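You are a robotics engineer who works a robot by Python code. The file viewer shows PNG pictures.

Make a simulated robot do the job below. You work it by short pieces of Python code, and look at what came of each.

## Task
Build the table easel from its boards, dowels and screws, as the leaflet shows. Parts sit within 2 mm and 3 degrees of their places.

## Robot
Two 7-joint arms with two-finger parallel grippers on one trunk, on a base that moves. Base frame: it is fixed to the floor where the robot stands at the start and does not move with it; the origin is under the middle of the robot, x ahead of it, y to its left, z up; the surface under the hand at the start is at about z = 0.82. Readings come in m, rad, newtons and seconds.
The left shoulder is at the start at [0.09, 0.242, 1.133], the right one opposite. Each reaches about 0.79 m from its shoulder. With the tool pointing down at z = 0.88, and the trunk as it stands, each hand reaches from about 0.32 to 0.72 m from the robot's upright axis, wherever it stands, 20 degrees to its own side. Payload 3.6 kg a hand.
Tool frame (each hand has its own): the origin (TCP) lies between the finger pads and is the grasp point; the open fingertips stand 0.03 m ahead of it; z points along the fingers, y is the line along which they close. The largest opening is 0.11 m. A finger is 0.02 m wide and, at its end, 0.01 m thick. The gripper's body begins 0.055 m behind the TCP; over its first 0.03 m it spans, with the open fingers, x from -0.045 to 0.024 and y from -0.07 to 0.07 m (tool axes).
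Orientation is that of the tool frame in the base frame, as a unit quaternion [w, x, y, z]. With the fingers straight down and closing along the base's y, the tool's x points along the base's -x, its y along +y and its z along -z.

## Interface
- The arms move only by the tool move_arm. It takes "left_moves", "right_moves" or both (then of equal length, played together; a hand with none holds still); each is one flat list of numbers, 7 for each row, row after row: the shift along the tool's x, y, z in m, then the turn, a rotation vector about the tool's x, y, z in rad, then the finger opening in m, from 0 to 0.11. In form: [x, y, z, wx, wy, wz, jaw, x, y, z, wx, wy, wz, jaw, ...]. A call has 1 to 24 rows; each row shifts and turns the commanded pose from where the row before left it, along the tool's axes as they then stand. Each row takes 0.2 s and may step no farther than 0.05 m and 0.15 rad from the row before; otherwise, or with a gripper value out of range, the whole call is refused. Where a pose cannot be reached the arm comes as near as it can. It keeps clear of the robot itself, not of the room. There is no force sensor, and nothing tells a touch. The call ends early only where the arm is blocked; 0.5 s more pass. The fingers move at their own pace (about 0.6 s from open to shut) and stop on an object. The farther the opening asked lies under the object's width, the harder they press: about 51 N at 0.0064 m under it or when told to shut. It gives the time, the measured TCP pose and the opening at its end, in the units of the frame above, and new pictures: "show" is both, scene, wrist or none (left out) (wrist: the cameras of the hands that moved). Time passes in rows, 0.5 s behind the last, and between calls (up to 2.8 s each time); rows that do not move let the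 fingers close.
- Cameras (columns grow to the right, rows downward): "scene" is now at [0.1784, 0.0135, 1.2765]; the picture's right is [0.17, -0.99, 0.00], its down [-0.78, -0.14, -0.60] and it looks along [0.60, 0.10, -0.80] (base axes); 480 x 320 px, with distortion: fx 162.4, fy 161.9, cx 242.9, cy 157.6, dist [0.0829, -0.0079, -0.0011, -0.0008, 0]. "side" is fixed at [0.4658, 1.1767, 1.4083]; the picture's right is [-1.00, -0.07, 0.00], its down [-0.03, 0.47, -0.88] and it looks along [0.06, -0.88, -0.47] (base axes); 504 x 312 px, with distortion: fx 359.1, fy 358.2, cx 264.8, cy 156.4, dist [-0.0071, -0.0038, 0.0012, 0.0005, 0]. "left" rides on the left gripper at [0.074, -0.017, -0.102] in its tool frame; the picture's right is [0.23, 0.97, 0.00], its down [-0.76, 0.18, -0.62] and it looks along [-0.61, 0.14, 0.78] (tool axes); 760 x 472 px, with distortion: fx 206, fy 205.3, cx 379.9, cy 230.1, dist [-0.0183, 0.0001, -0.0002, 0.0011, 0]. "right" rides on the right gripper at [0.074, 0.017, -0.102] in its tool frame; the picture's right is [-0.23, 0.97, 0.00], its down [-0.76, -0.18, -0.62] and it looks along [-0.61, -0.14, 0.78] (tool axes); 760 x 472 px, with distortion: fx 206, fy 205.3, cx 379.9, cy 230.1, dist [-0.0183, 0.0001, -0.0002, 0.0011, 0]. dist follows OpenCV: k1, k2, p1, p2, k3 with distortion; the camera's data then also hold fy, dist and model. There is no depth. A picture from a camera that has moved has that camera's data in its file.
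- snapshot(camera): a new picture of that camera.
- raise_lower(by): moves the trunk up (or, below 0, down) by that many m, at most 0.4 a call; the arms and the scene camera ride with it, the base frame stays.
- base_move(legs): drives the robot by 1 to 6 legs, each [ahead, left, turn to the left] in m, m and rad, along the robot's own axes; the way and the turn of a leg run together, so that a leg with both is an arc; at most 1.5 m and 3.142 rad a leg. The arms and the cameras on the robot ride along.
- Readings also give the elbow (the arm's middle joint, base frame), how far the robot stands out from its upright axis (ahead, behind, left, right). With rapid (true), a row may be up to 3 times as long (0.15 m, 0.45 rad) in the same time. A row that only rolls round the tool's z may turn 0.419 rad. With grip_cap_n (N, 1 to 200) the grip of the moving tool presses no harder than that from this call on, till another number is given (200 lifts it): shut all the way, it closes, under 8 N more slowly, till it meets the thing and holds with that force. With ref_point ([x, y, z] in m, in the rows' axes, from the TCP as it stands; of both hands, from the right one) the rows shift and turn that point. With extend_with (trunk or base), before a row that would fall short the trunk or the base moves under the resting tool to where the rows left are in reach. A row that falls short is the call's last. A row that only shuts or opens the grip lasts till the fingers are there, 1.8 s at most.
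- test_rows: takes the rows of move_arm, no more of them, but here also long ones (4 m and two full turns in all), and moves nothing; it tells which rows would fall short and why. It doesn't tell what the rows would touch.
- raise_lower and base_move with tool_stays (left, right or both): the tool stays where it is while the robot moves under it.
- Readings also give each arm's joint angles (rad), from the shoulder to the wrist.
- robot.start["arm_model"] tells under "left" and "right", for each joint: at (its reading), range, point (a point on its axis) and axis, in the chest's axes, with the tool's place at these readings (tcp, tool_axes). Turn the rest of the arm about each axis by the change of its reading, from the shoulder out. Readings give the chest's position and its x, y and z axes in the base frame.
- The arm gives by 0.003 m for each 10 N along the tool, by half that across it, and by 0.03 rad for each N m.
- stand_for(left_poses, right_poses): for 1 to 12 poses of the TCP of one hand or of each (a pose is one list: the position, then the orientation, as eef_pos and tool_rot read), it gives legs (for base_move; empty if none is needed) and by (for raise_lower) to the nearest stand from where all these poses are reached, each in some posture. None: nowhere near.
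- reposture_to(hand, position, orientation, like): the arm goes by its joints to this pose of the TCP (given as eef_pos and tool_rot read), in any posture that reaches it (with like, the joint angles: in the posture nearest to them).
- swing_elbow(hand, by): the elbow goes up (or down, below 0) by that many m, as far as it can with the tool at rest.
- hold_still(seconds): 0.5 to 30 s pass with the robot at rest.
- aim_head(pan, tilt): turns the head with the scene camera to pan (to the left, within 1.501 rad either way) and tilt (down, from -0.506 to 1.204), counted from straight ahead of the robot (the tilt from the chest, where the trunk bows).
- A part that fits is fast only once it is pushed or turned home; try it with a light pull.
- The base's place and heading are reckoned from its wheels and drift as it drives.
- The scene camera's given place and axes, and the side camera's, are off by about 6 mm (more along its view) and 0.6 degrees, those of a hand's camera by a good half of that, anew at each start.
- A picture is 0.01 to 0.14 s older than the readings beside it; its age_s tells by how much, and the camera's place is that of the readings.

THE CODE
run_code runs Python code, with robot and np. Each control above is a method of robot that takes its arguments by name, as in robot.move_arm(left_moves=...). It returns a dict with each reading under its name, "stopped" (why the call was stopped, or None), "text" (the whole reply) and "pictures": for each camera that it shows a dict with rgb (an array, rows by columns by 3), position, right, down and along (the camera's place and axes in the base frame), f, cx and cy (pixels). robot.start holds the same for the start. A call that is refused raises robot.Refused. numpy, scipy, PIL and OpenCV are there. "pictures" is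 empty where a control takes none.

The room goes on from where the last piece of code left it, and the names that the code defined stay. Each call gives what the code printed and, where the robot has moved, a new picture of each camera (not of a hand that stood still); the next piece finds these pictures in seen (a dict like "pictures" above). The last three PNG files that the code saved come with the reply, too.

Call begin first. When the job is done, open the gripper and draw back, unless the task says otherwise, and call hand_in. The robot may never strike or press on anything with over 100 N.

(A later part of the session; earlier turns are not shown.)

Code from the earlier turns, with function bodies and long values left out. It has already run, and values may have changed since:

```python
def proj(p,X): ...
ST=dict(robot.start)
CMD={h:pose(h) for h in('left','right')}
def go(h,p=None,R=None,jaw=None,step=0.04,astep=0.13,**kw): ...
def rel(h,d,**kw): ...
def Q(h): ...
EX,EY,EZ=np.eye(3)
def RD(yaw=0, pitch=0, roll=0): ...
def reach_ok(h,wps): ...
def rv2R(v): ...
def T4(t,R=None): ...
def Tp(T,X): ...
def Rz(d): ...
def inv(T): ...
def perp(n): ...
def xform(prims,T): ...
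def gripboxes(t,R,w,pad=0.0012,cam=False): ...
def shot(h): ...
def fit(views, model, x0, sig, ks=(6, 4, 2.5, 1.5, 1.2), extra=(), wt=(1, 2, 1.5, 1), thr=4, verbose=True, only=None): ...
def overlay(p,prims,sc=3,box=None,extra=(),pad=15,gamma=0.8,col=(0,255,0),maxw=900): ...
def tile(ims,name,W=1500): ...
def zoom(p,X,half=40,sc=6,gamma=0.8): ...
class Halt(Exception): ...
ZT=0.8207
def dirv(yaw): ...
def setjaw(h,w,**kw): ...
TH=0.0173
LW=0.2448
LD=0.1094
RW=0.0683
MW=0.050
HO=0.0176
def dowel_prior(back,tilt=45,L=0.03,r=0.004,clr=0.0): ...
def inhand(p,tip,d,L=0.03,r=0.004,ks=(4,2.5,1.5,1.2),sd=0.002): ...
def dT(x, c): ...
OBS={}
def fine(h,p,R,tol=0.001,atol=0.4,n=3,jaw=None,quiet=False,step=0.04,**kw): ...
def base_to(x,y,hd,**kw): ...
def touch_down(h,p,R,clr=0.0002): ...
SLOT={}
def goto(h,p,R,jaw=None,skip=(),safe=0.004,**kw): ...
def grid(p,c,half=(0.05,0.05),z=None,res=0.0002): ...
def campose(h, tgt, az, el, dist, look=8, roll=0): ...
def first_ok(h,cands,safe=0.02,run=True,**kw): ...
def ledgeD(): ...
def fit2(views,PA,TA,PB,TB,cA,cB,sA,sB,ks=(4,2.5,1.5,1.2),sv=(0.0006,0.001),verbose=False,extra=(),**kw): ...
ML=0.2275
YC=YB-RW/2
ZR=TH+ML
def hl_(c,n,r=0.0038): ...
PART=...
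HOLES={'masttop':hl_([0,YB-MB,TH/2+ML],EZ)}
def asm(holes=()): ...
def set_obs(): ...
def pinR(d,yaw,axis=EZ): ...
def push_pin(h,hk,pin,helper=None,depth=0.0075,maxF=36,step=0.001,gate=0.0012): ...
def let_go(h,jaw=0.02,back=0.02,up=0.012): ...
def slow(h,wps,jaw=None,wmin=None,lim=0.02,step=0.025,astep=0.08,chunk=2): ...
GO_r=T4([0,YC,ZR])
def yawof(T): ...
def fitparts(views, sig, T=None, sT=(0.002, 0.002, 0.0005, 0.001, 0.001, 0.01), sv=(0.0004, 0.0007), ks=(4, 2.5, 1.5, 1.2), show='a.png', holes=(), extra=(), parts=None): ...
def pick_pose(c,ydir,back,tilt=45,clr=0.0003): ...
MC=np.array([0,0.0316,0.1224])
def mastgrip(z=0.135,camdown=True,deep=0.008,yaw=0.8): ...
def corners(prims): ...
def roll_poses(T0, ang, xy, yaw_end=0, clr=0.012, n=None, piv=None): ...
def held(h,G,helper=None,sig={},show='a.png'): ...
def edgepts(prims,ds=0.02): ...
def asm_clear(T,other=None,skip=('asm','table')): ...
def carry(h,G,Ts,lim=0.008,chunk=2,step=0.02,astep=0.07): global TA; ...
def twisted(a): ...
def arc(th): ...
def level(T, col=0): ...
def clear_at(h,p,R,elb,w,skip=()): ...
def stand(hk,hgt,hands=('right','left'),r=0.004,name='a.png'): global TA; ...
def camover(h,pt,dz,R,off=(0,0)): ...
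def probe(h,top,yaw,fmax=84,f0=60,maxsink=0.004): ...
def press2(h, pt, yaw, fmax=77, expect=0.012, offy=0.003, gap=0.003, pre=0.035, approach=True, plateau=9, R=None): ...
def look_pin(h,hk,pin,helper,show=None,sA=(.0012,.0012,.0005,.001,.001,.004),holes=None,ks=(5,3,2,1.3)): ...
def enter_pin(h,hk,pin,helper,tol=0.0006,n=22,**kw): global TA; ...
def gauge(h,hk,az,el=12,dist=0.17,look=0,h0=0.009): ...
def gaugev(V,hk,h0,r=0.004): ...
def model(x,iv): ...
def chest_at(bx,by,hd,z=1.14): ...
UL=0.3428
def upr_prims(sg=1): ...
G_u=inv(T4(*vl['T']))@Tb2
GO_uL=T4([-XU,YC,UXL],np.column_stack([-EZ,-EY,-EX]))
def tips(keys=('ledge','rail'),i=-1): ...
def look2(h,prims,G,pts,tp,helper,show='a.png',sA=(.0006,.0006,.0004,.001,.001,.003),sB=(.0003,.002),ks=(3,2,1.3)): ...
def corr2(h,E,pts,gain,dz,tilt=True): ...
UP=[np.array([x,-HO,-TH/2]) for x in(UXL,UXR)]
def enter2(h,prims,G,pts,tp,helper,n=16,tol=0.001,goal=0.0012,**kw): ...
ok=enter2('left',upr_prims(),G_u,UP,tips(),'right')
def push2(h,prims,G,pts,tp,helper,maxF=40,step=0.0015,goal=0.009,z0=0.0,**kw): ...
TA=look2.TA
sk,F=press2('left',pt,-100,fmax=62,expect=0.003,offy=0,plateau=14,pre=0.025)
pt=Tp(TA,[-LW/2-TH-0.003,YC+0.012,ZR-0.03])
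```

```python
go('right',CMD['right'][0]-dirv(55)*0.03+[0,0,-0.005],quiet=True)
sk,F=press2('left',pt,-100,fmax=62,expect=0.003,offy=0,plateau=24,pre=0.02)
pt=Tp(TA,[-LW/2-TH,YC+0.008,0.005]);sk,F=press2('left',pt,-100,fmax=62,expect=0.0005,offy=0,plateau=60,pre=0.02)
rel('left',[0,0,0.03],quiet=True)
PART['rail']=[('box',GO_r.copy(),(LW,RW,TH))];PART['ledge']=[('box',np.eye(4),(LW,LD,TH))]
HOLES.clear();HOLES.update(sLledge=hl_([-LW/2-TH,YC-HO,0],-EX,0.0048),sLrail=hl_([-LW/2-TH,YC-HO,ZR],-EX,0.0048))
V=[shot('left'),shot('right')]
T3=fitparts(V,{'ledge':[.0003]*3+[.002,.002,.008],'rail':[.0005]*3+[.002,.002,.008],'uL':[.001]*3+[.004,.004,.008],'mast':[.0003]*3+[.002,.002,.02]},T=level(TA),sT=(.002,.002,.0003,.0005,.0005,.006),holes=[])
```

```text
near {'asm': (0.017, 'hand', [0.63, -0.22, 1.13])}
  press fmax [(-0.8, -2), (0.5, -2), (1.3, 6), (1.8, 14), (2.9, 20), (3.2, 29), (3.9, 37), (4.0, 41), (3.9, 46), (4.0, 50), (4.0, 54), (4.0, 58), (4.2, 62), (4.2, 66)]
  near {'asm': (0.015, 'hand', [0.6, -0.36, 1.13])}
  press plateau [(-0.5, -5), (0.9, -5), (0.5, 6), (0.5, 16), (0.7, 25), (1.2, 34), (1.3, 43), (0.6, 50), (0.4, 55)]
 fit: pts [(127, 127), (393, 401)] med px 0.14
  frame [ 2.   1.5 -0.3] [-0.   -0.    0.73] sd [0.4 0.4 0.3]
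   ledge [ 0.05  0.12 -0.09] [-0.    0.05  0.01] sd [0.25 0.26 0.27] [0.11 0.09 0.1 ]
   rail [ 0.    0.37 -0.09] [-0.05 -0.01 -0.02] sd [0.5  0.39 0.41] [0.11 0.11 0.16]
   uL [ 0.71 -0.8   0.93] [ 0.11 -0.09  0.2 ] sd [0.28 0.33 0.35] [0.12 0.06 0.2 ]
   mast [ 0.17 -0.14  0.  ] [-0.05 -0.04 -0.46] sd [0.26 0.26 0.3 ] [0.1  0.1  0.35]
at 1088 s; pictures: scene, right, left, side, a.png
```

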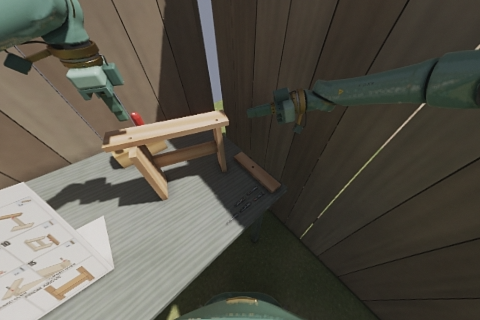

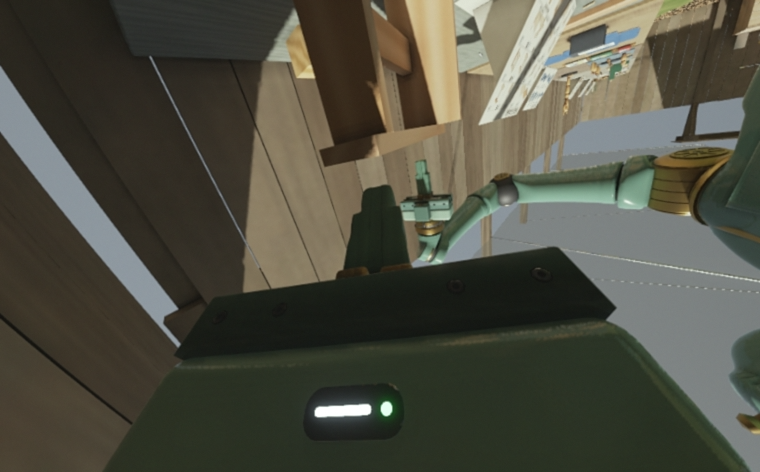

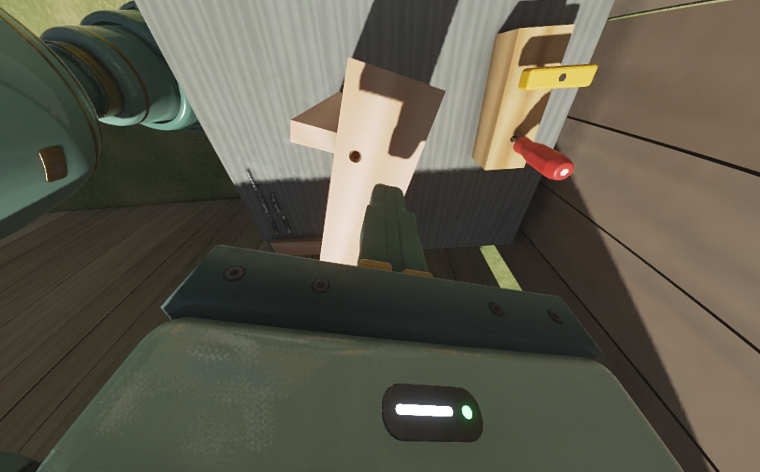

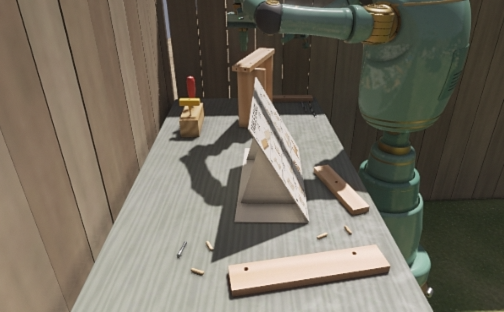

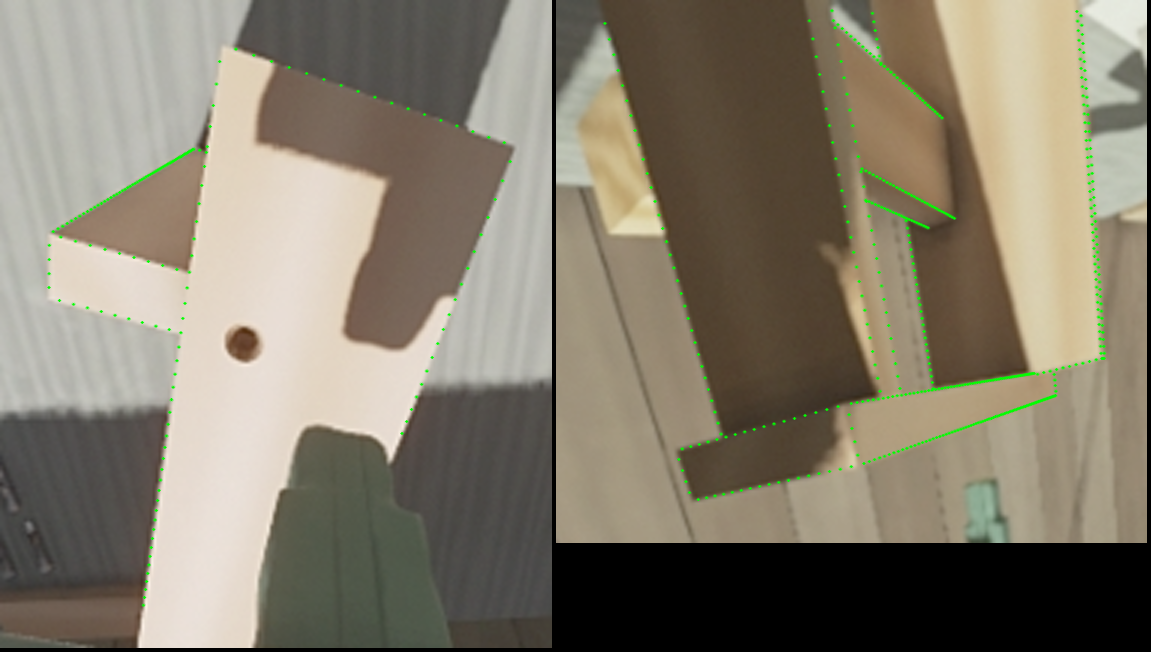

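```python
TA=level(T3);PART['uL']=fitparts.parts['uL'];PART['mast']=[('box',T4(MC,Rz(-0.8)),(MW,TH,ML))];set_obs()
DU=PART['uL'][0][1]@inv(GO_uL)
for k in list(HOLES): HOLES[k]=xform([HOLES[k]],DU)[0]
print(Q('right'))
for p,R in(([0.43,-0.45,1.13],RD(40,80)),([0.44,-0.41,1.11],RD(25,88)),([0.40,-0.44,1.14],RD(15,55))):
    w=first_ok('right',[[(p,R)]],safe=0.01,run=False);slow('right',w,jaw=0.0,lim=0.012,step=0.03,astep=0.1,chunk=4)
```

```text
[ 1.873  0.424 -2.293  1.216 -2.356 -1.061 -1.721]
ok, clearance 0.06
right at [ 0.4288 -0.4491  1.1304] [ 1.765  0.75  -1.977  1.918 -2.246 -0.243 -2.429] elb [0.0404, -0.6901, 1.261] clear 0.078 fenceR w 0.0
ok, clearance 0.075
right at [ 0.4402 -0.4093  1.109 ] [ 0.817  0.586 -1.044  2.04  -2.751  0.386 -2.8  ] elb [0.0196, -0.625, 1.0611] clear 0.145 fenceR w 0.0
ok, clearance 0.09
right at [ 0.399  -0.441   1.1396] [ 1.429  0.721 -1.337  2.231 -2.588  1.143 -2.683] elb [0.0448, -0.6829, 1.2027] clear 0.084 fenceR w 0.0
at 1093 s; pictures: scene, right, side
```

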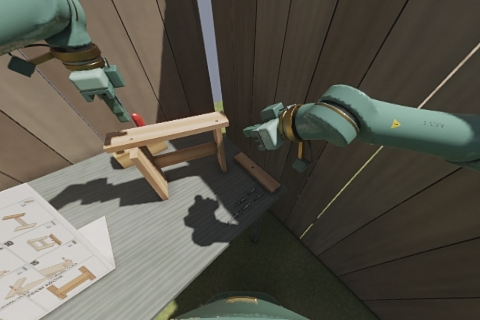

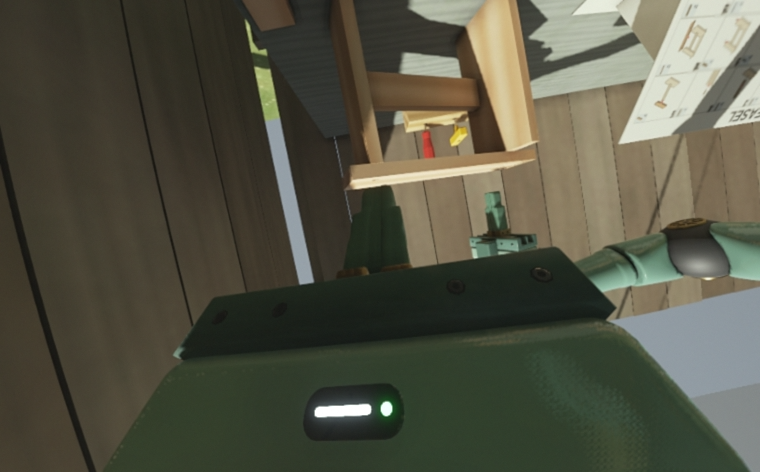

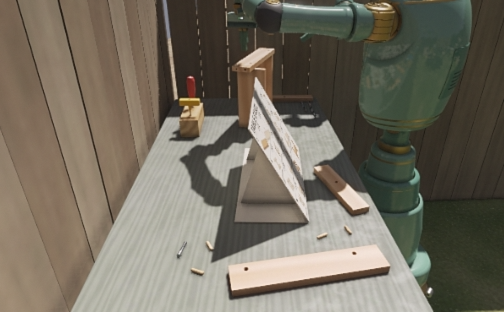

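```python
hs=Tp(TA,HOLES['sLledge'][1]);print(hs,Tp(TA,HOLES['sLrail'][1]))
rel('left',[0,0.03,0.02],quiet=True)
base_to(0.035,-0.165,-10,tool_stays='both')
pc,Rc=campose('left',hs,-80,24,0.30,look=8);goto('left',pc,Rc,safe=0.012,jaw=0.1)
V=[shot('left'),shot('right')];TA=level(fitparts(V,{},sT=(.004,.004,.0003,.0005,.0005,.01),ks=(6,4,2.5,1.5),show='b.png',holes=list(HOLES)));set_obs()
goto('right',[0.36,-0.40,1.03],RD(-83,-20),safe=0.015,quiet=True)
p,R=pick_pose(SLOT['s5'],96.7,0.010,45);goto('right',p+[0,0,0.05],R,jaw=0.024,quiet=True);fine('right',p+[0,0,0.014],R,n=2,tol=0.0015)
A=shot('right');tile([grid(A,SLOT['s5'],half=(0.03,0.045),res=0.0001),zoom(A,SLOT['s5']+[0,0,ZT],40,7,0.6)],'a.png')
```

```text
[ 0.6136 -0.1751  1.0819] [ 0.5615 -0.4143  1.0822]
base [0.0343, -0.168, -0.326] None {'cut short': 'leg 2'}
left at [ 0.6076 -0.0185  1.2115] w 0.1001 err mm [1.1 0.5 0.2] deg [ 0.19 -0.18 -0.15]
 fit: pts [(439, 447), (615, 638)] med px 0.20
  frame [-0.4  1.7  0. ] [-0.    0.03  0.05] sd [0.3 0.3 0.2]
right fine err [ 0.1  1.1 -1. ] 0.25 deg iters 1
at 1107 s; pictures: scene, right, left, side, b.png, a.png
```

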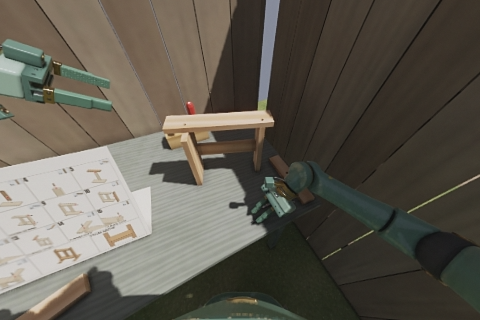

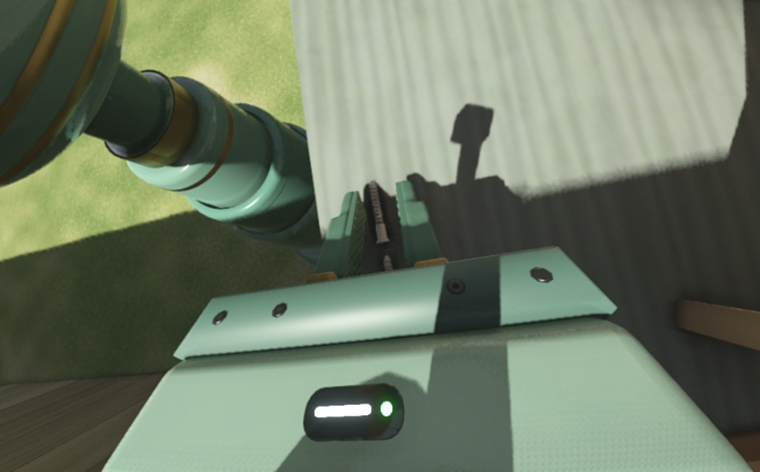

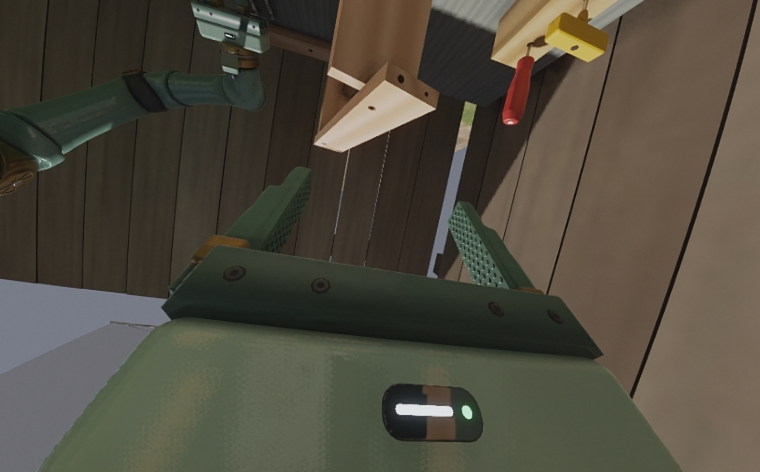

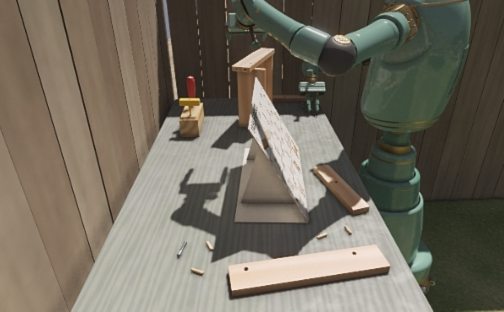

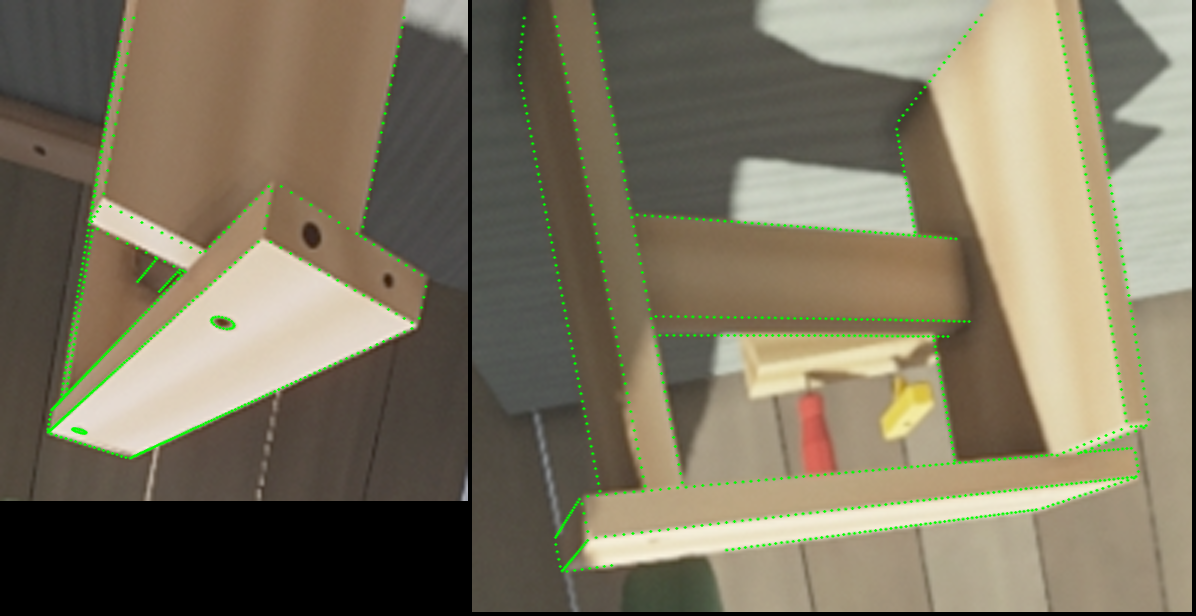

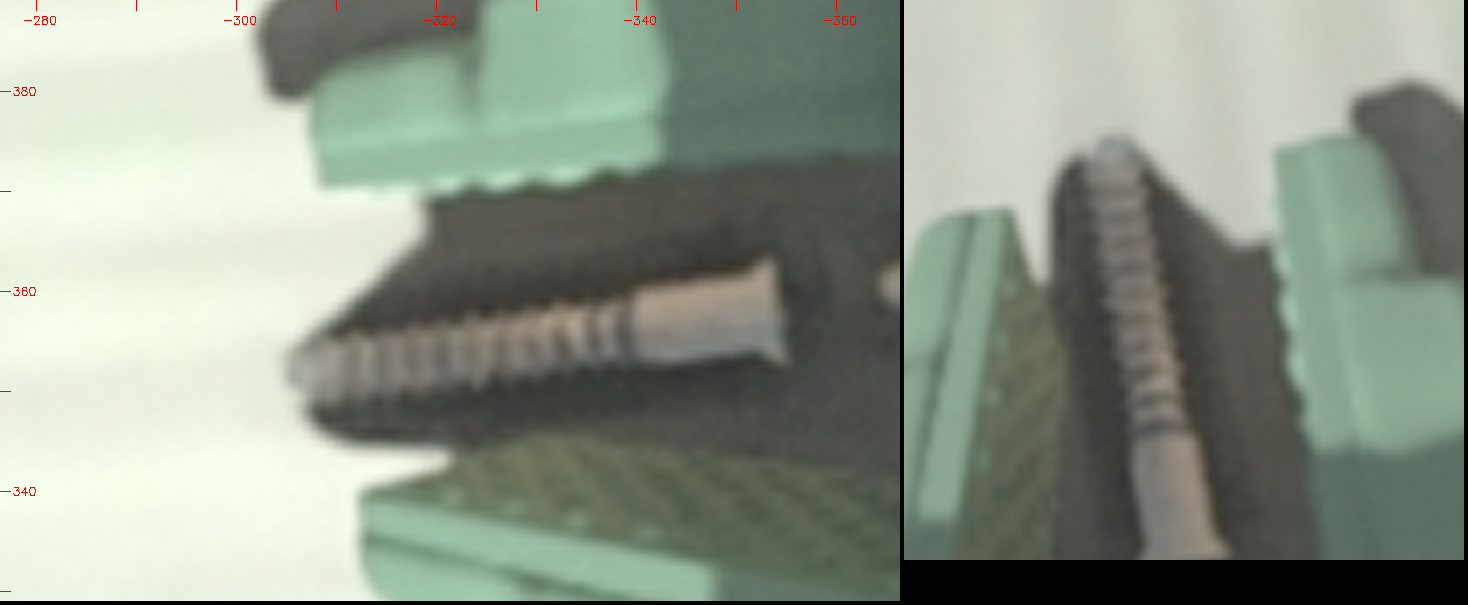

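```python
def grab_screw(h,c,yd):
    p,R=pick_pose(c,yd,0.010,45);fine(h,p+[0,0,0.012],R,n=2,tol=0.0012,quiet=True);touch_down(h,p,R);setjaw(h,0.0);w=ST[h+'_width']
    rel(h,[0,0,0.06],step=0.015,quiet=True,check=False);print('  width',w,ST[h+'_width'])
    if not 0.003<ST[h+'_width']<0.009: raise Halt('bad grip')
    tip,d=dowel_prior(0.010,45,L=0.05,r=0.0037,clr=0.0003);B=shot(h)
    (tip,d),im=inhand(B,tip,d,L=0.045,r=0.0033);return (tip,d,0.045,0.0033),im
spin,im=grab_screw('right',(0.355,-0.3298),96.9);print(spin);tile([im],'a.png')
```

```text
width 0.0053 0.0053
 fit: pts [(16, 19)] med px 0.36
  inhand [-1.3301 -0.0739 -4.4137] [0.2204 0.1644 6.4577]
(array([ 0.0167, -0.0001,  0.0514]), array([ 0.7071, -0.0044,  0.7071]), 0.045, 0.0033)
at 1110 s; pictures: scene, right, side, a.png
```

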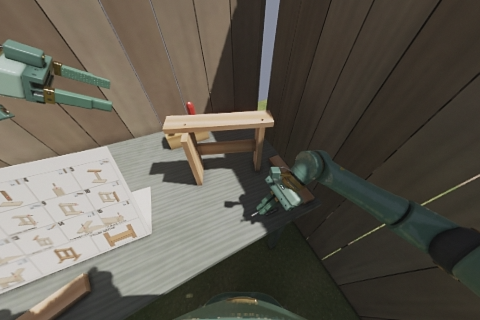

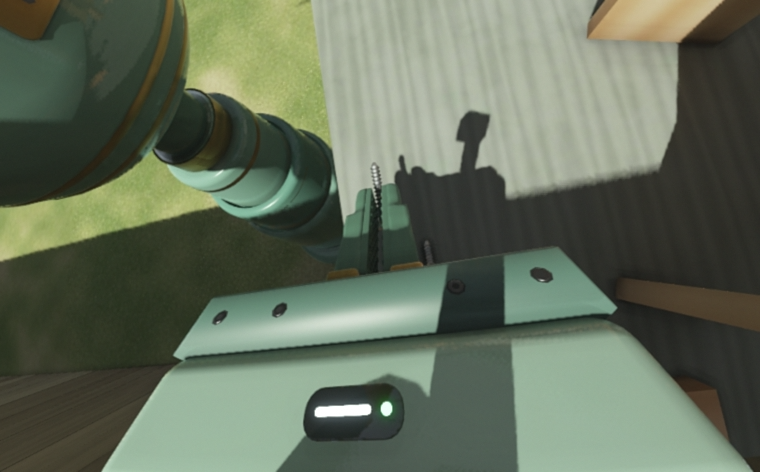

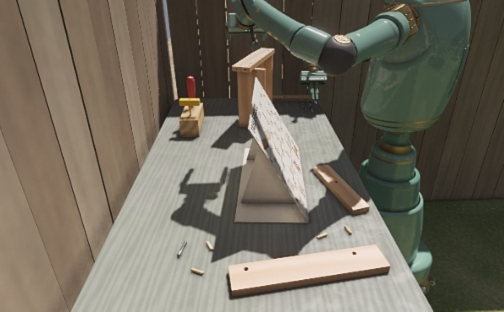

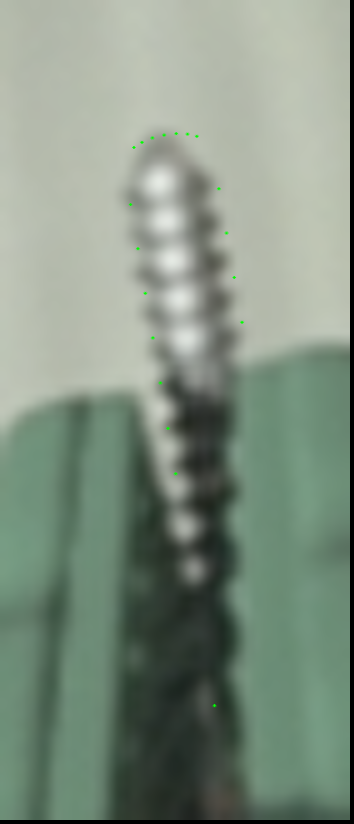

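```python
goto('right',[0.38,-0.36,1.12],RD(-45,0),safe=0.015,quiet=True)
goto('right',[0.51,-0.26,1.19],RD(0,45),safe=0.015,quiet=True)
def hover_pin(h,hk,pin,yaw,hgt=0.008):
    tip,d,L,r=pin;n=TA[:3,:3]@HOLES[hk][2];R=pinR(d,yaw,n);hw=Tp(TA,HOLES[hk][1])
    goto(h,hw+n*0.03-R@tip,R,quiet=True);fine(h,hw+n*hgt-R@tip,R,tol=0.002,n=2,quiet=True,skip=('asm',),step=0.01)
def pin_tilt(h,pin,helper):
    # refit the pin's pitch and depth in the hand from both cameras
    tip,d,L,r=pin;V=[shot(h),shot(helper)];t,R=V[0]['T'];g=tip-d*0.033;up=np.cross(EY,d)
    V[0]['occ']=gripboxes(t,R,2*r,0.0003)+V[0]['occ'][5:];V[1]['occ']=V[1]['occ'][:5]+gripboxes(t,R,2*r,0.0006,True)
    def geo(x): dd=rv2R(EY*x[0]+up*x[1])@d;return g+dd*(0.033+x[2])+up*x[3]+EY*x[4],dd
    def model(x,iv):
        tp,dd=geo(x);pr=xform([('cyl',tp-dd*L,tp,r)],T4(t,R))+xform(asm(),dT(np.r_[x[5:8],0,0,0],t)@TA)
        return xform(pr,T4(x[8:11])) if iv else pr
    x=fit(V,model,np.zeros(11),[.04,.01,.001,.0005,.0003]+[.001]*3+[.0007]*3,ks=(3,2,1.5),verbose=False);print('  pin',np.degrees(x[:2]).round(1),(x[2:]*1000).round(1),'sd',np.degrees(fit.sd[0]).round(1))
    P=Tp(T4(t,R),tip-d*0.01);tile([overlay(p,model(x,i),sc=9,box=tuple(int(a) for a in np.r_[np.clip(proj(p,P)-35,0,None),proj(p,P)+35]),gamma=0.6) for i,p in enumerate(V)],'b.png')
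    return (*geo(x),L,r)
hover_pin('right','sLledge',spin,0);spin=pin_tilt('right',spin,'left');print(spin,Q('right'))
```

```text
pin [ 0.4 -0.4] [-1.1  0.4  0.4 -0.  -0.1  0.4  0.1  1.2 -0.1] sd 0.9
(array([0.0164, 0.0006, 0.0502]), array([0.7125, 0.0027, 0.7017]), 0.045, 0.0033) [ 1.847 -0.187 -1.7    1.344 -2.546  1.431 -2.182]
at 1119 s; pictures: scene, right, side, b.png
```

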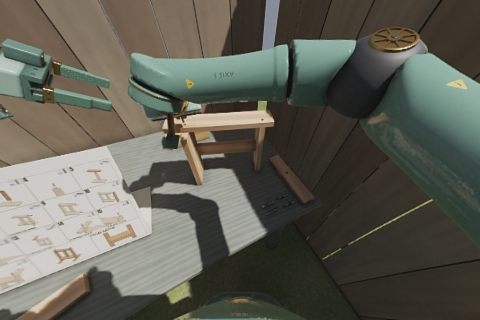

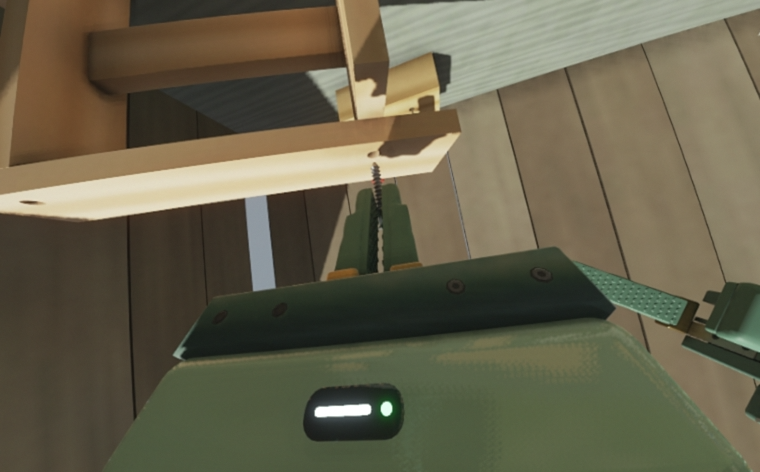

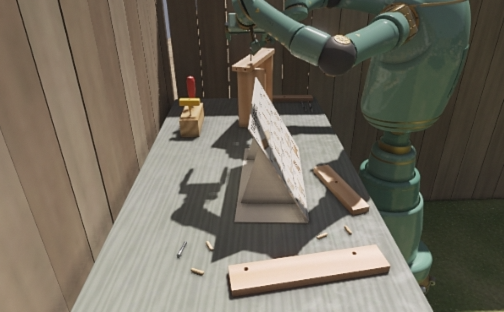

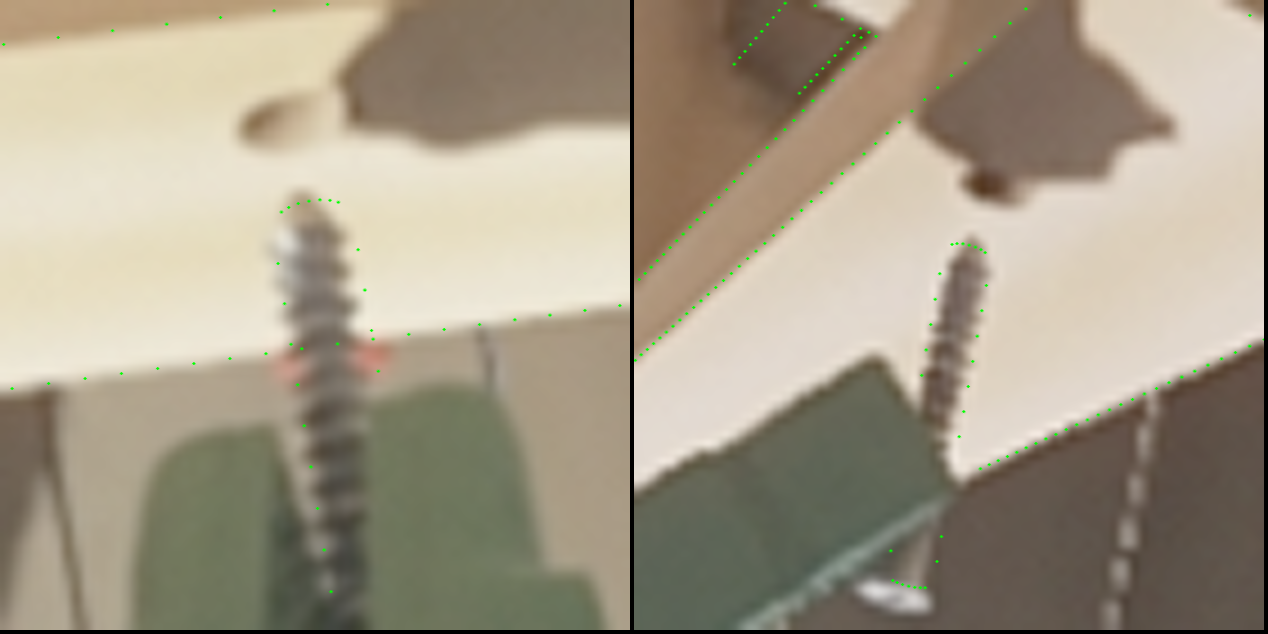

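```python
spin=(np.array([0.0168,-0.0001,0.0508]),np.array([0.7071,-0.003,0.7071]),0.045,0.003)
def feed_pin(h,hk,pin,helper,depth=0.0175,maxF=9,step=0.002):
    n=TA[:3,:3]@HOLES[hk][2];e,lag0,_,v=look_pin(h,hk,pin,helper,ks=(3,2,1.3));d0=e@n;c0=CMD[h][0].copy();s_=0;log=[];lat=np.zeros(3)
    for i in range(20):
        s_+=min(step,max(0.001,depth-(d0+s_)+0.0005));r=go(h,c0-n*s_+lat,quiet=True,check=False)
        e,lag,_,v=look_pin(h,hk,pin,helper,show='b.png',ks=(3,2,1.3));dep=e@n;F=(s_-(dep-d0))/0.000225;l=e-n*dep;lat=lat+0.3*l;log.append((round(float(dep)*1000,1),round(F),(l[:2]*1000).round(1).tolist()))
        if dep>depth-0.0005 or F>maxF or r['bad']:break
    print('  feed',log);push_pin.rest=c0-n*(dep-d0)+lat;return dep,F
if enter_pin('right','sLledge',spin,'left',tol=0.0008,ks=(3,2,1.3)): dep,F=feed_pin('right','sLledge',spin,'left')
```

```text
entered [[0.8, 0.4, -8.4], [0.2, 1.3, -2.8], [0.3, -0.1, -1.3], [-0.6, 0.3, -0.6], [-0.2, -0.3, 0.3], [-0.0, -0.8, 1.8]]
  feed [(3.6, 1, [0.2, -0.8]), (6.1, -1, [-0.6, -0.7]), (6.6, 6, [-0.6, -0.3]), (8.9, 4, [-0.6, -0.3]), (11.4, 2, [-0.9, -0.7]), (13.0, 3, [-1.1, -0.9]), (15.4, 2, [-0.8, -0.3]), (17.6, 1, [-1.0, -0.4])]
at 1126 s; pictures: scene, right, side, a.png, b.png
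```

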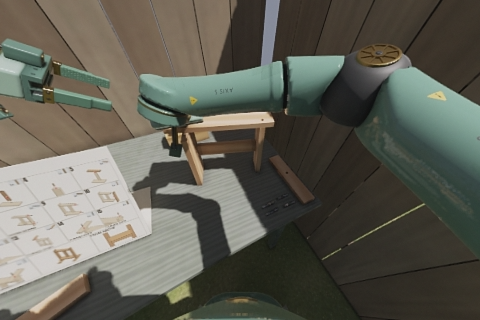

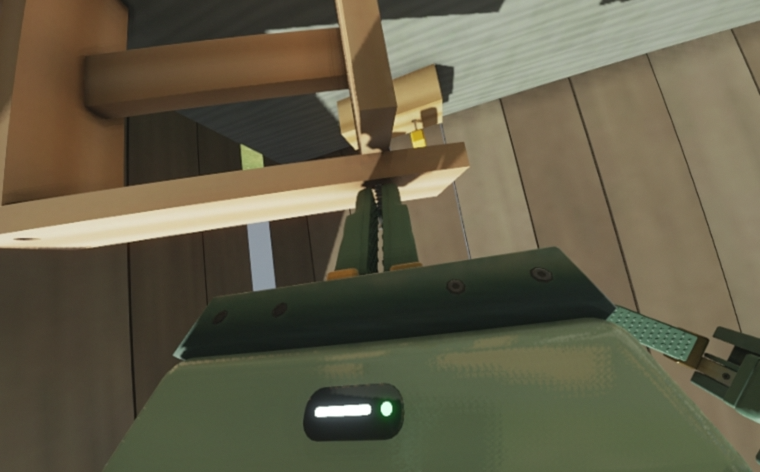

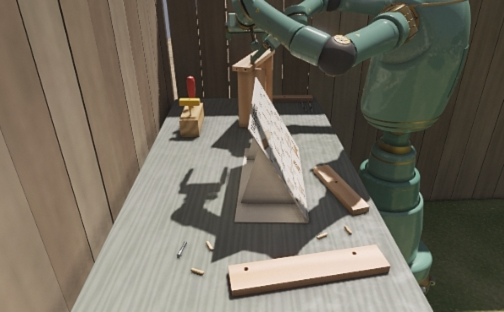

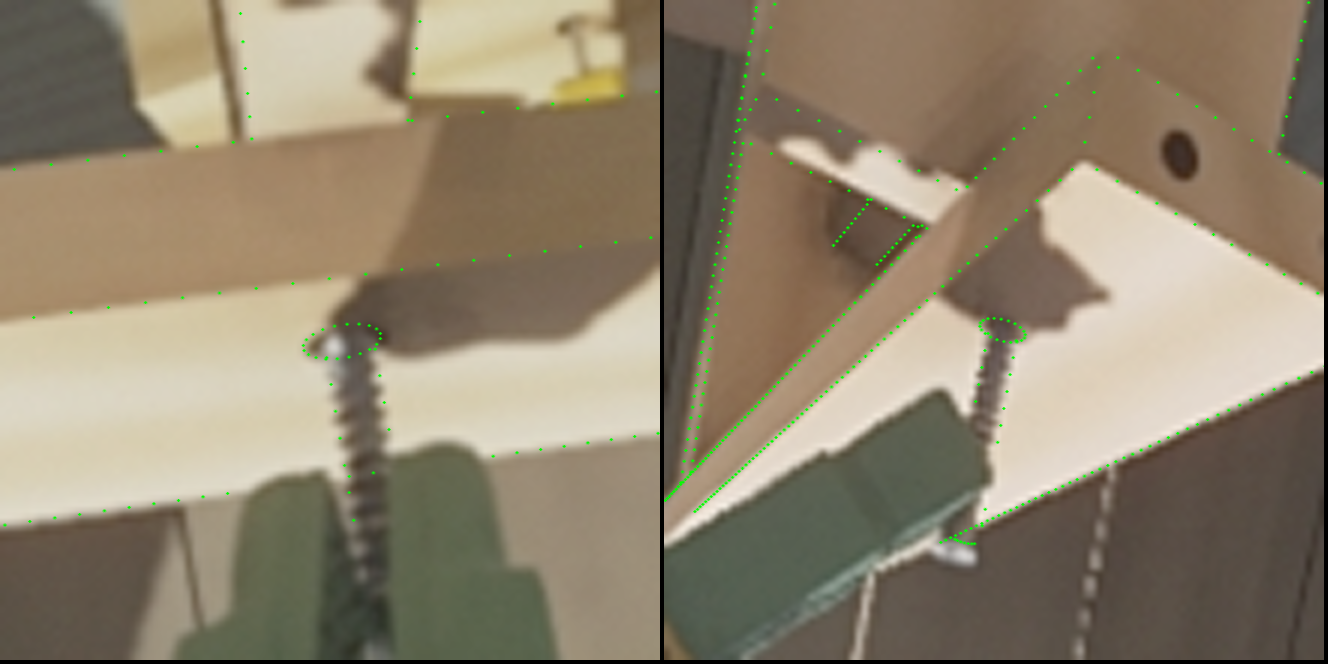

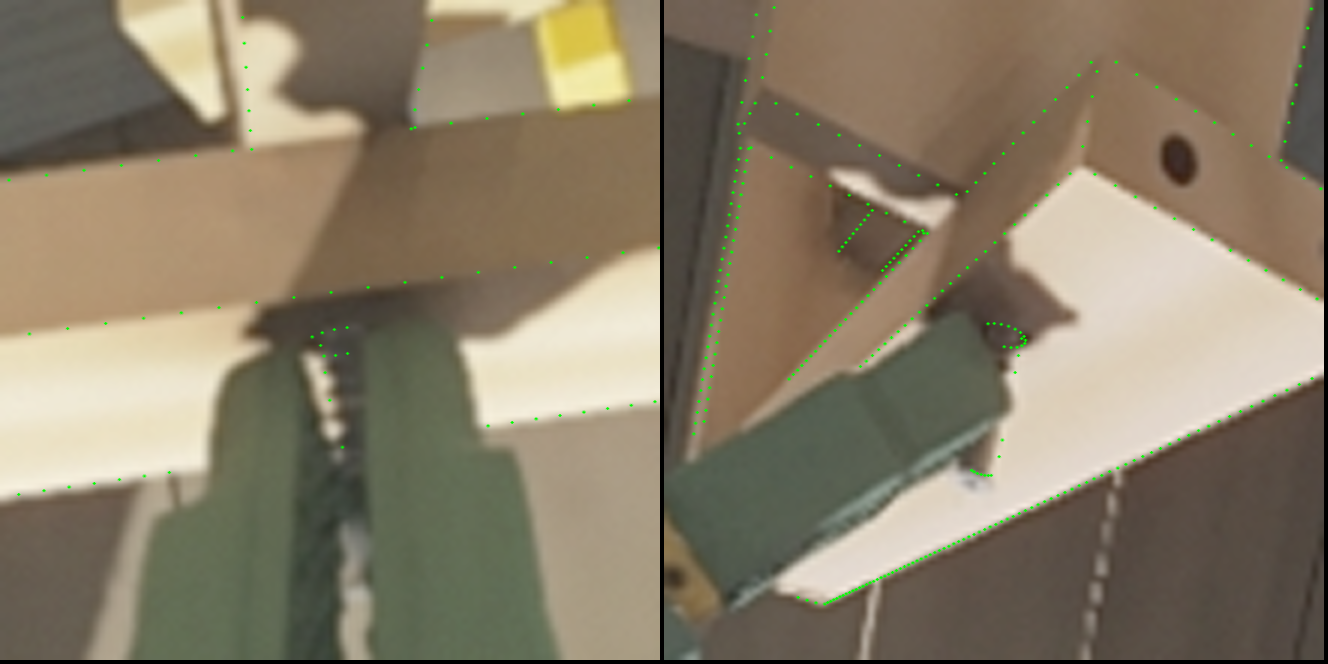

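```python
let_go('right',jaw=0.024,back=0.03,up=0.015)
def screw_prims(c,n,hgt): return [('cyl',c,c+n*(hgt-0.003),0.0033),('hole',c+n*hgt,n,0.0049)]
def gauge_screw(V,hk,h0,show='a.png',ks=(4,2.5,1.5,1.2),sh=0.004):
    c,n=HOLES[hk][1:3];hw=Tp(TA,c);a,b=perp(n)
    def model(x,iv):
        nn=n+a*x[7]+b*x[8];pr=xform(asm()+screw_prims(c+a*x[9]+b*x[10],nn/np.linalg.norm(nn),x[6]),dT(x[:6],hw)@TA)
        return xform(pr,T4(x[8+3*iv:11+3*iv])) if iv else pr
    x=fit(V,model,[0]*6+[h0]+[0]*(4+3*(len(V)-1)),[.0015,.0015,.0005,.001,.001,.006,sh,.03,.03,.0005,.0005]+[.0007]*3*(len(V)-1),ks=ks,verbose=False,wt=(1,2,1,0.1))
    print('  screw',hk,'height %.1f'%(x[6]*1000),'tilt',np.degrees(x[7:9]).round(1),'off',(x[9:11]*1000).round(1),'frame',(x[:3]*1000).round(1),round(np.degrees(x[5]),2))
    gauge_screw.TA=dT(x[:6],hw)@TA;gauge_screw.top=model(x,0)[-1][1];gauge_screw.x=x
    if show: tile([overlay(p,model(x,i),sc=9,box=tuple(int(q) for q in np.r_[np.clip(proj(p,hw+EZ*h0/2)-35,0,None),proj(p,hw+EZ*h0/2)+35]),gamma=0.6) for i,p in enumerate(V)],show)
    return x[6]
hg=gauge_screw([shot('right'),shot('left')],'sLledge',0.030,ks=(7,4,2.5,1.5))
```

```text
screw sLledge height 28.8 tilt [0.4 0. ] off [-0.1  0.1] frame [0.2 0.6 0.9] 0.07
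at 1129 s; pictures: scene, right, side, a.png
```

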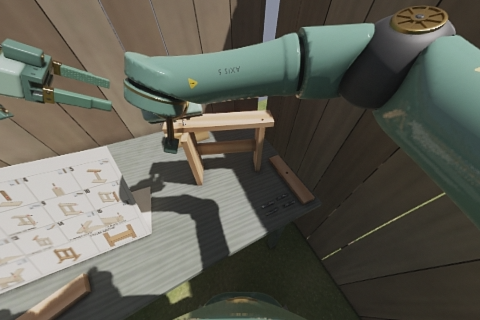

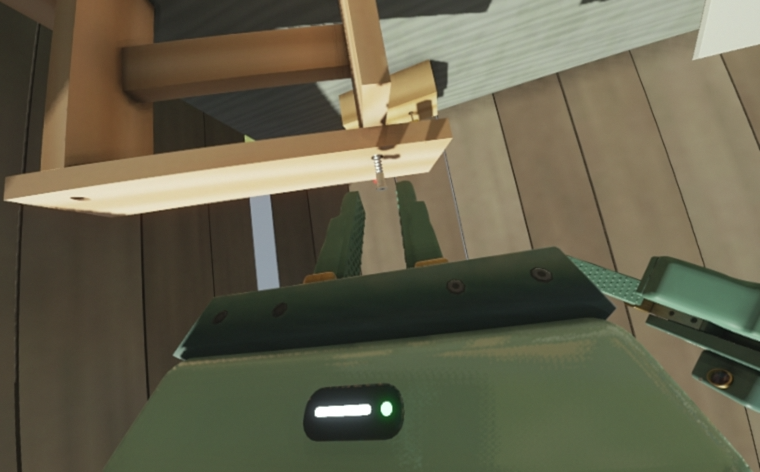

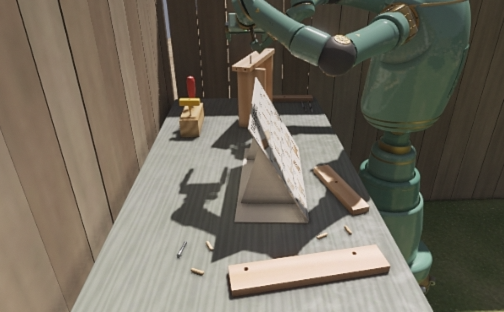

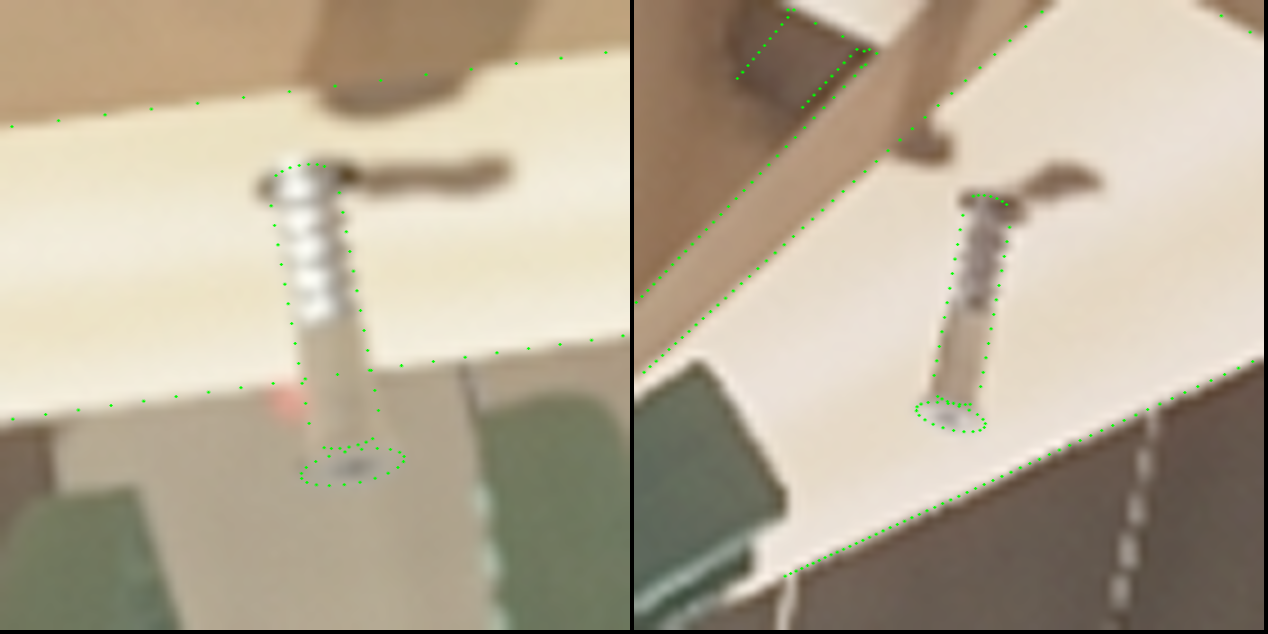

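```python
def screw_obs(hk,hgt):
    if hgt<=0: OBS.pop(hk,None)
    else: OBS[hk]=[('box',T4(Tp(TA,HOLES[hk][1])+EZ*hgt/2),(0.01,0.01,hgt))]
screw_obs('sLledge',0.029)
goto('right',[0.42,-0.33,1.15],RD(-20,20),safe=0.01,quiet=True)
hs2=Tp(TA,HOLES['sLrail'][1])
pc,Rc=campose('left',hs2,-80,26,0.31,look=8);goto('left',CMD['left'][0]+[0,0,0.03],Rc,safe=0.012,quiet=True);goto('left',pc,Rc,safe=0.012)
def hover_screw(h,c,yd=96.7):
    p,R=pick_pose(c,yd,0.010,45);goto(h,p+[0,0,0.05],R,jaw=0.024,quiet=True);fine(h,p+[0,0,0.016],R,n=2,tol=0.0015,quiet=True)
    A=shot(h);tile([grid(A,c,half=(0.025,0.045),res=0.0001)],'a.png')
goto('right',[0.37,-0.42,1.03],RD(-83,-20),safe=0.015,quiet=True)
hover_screw('right',SLOT['s3']+[-0.004,-0.006,0])
```

```text
near {'other': (0.009, 'hand', [0.55, -0.25, 1.22])}
Traceback (most recent call last):
  File "code178", line 7, in <module>
    pc,Rc=campose('left',hs2,-80,26,0.31,look=8);goto('left',CMD['left'][0]+[0,0,0.03],Rc,safe=0.012,quiet=True);goto('left',pc,Rc,safe=0.012)
                                                                                                                 ~~~~^^^^^^^^^^^^^^^^^^^^^^^^^
  File "code60", line 15, in goto
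    raise Halt(msgs)
Halt: ['clearance 0.009', 'left hand would fall short: row 15, 16, 17, 18, 19, 20, 21, 22, 23, 24 (row 15: joint 5, 7 at its end (1 is at the shoulder); short by 0.006 m and 0.157 rad; an']
at 1132 s; pictures: scene, right, left, side
```

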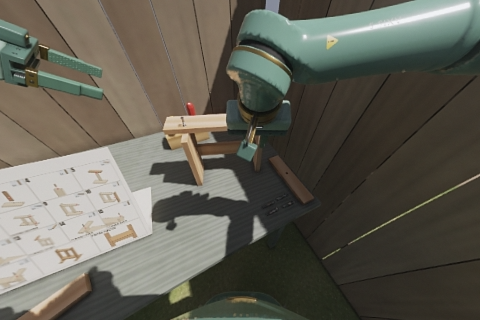

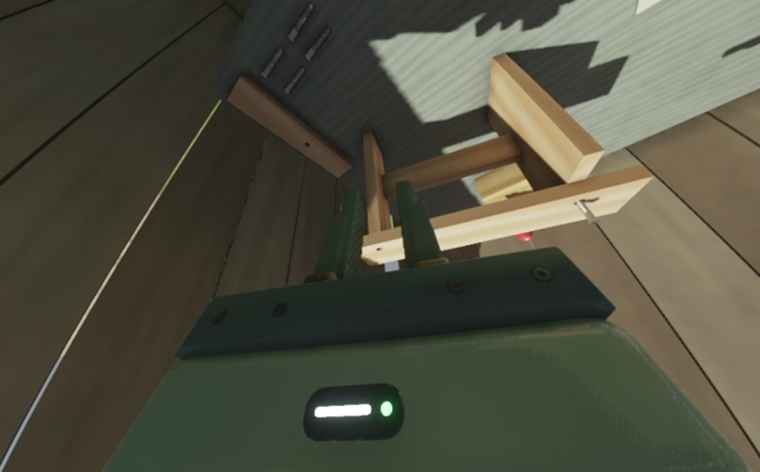

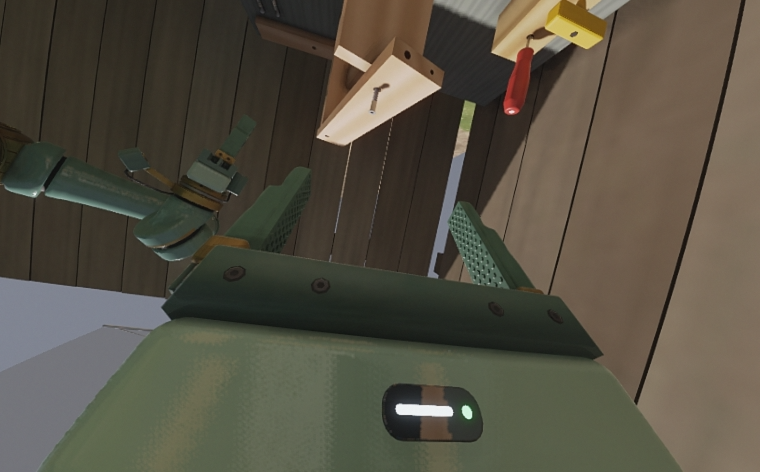

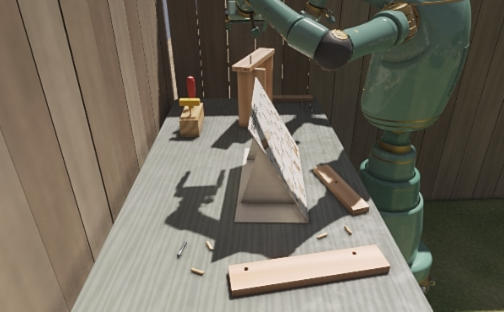

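```python
def hover_screw(h,c,yd=96.7):
    p,R=pick_pose(c,yd,0.010,45);goto(h,p+[0,0,0.05],R,jaw=0.024,quiet=True);fine(h,p+[0,0,0.016],R,n=2,tol=0.0015,quiet=True)
    A=shot(h);tile([grid(A,c,half=(0.025,0.045),res=0.0001)],'a.png')
goto('right',[0.37,-0.42,1.03],RD(-83,-20),safe=0.015,quiet=True)
hover_screw('right',SLOT['s3']+[-0.004,-0.006,0])
goto('left',pc,Rc,safe=0.012)
```

```text
left at [ 0.5543 -0.2527  1.2214] w 0.1001 err mm [ 0.8 -0.3 -0.3] deg [ 0.03  0.03 -0.09]
at 1138 s; pictures: scene, right, left, side, a.png
```

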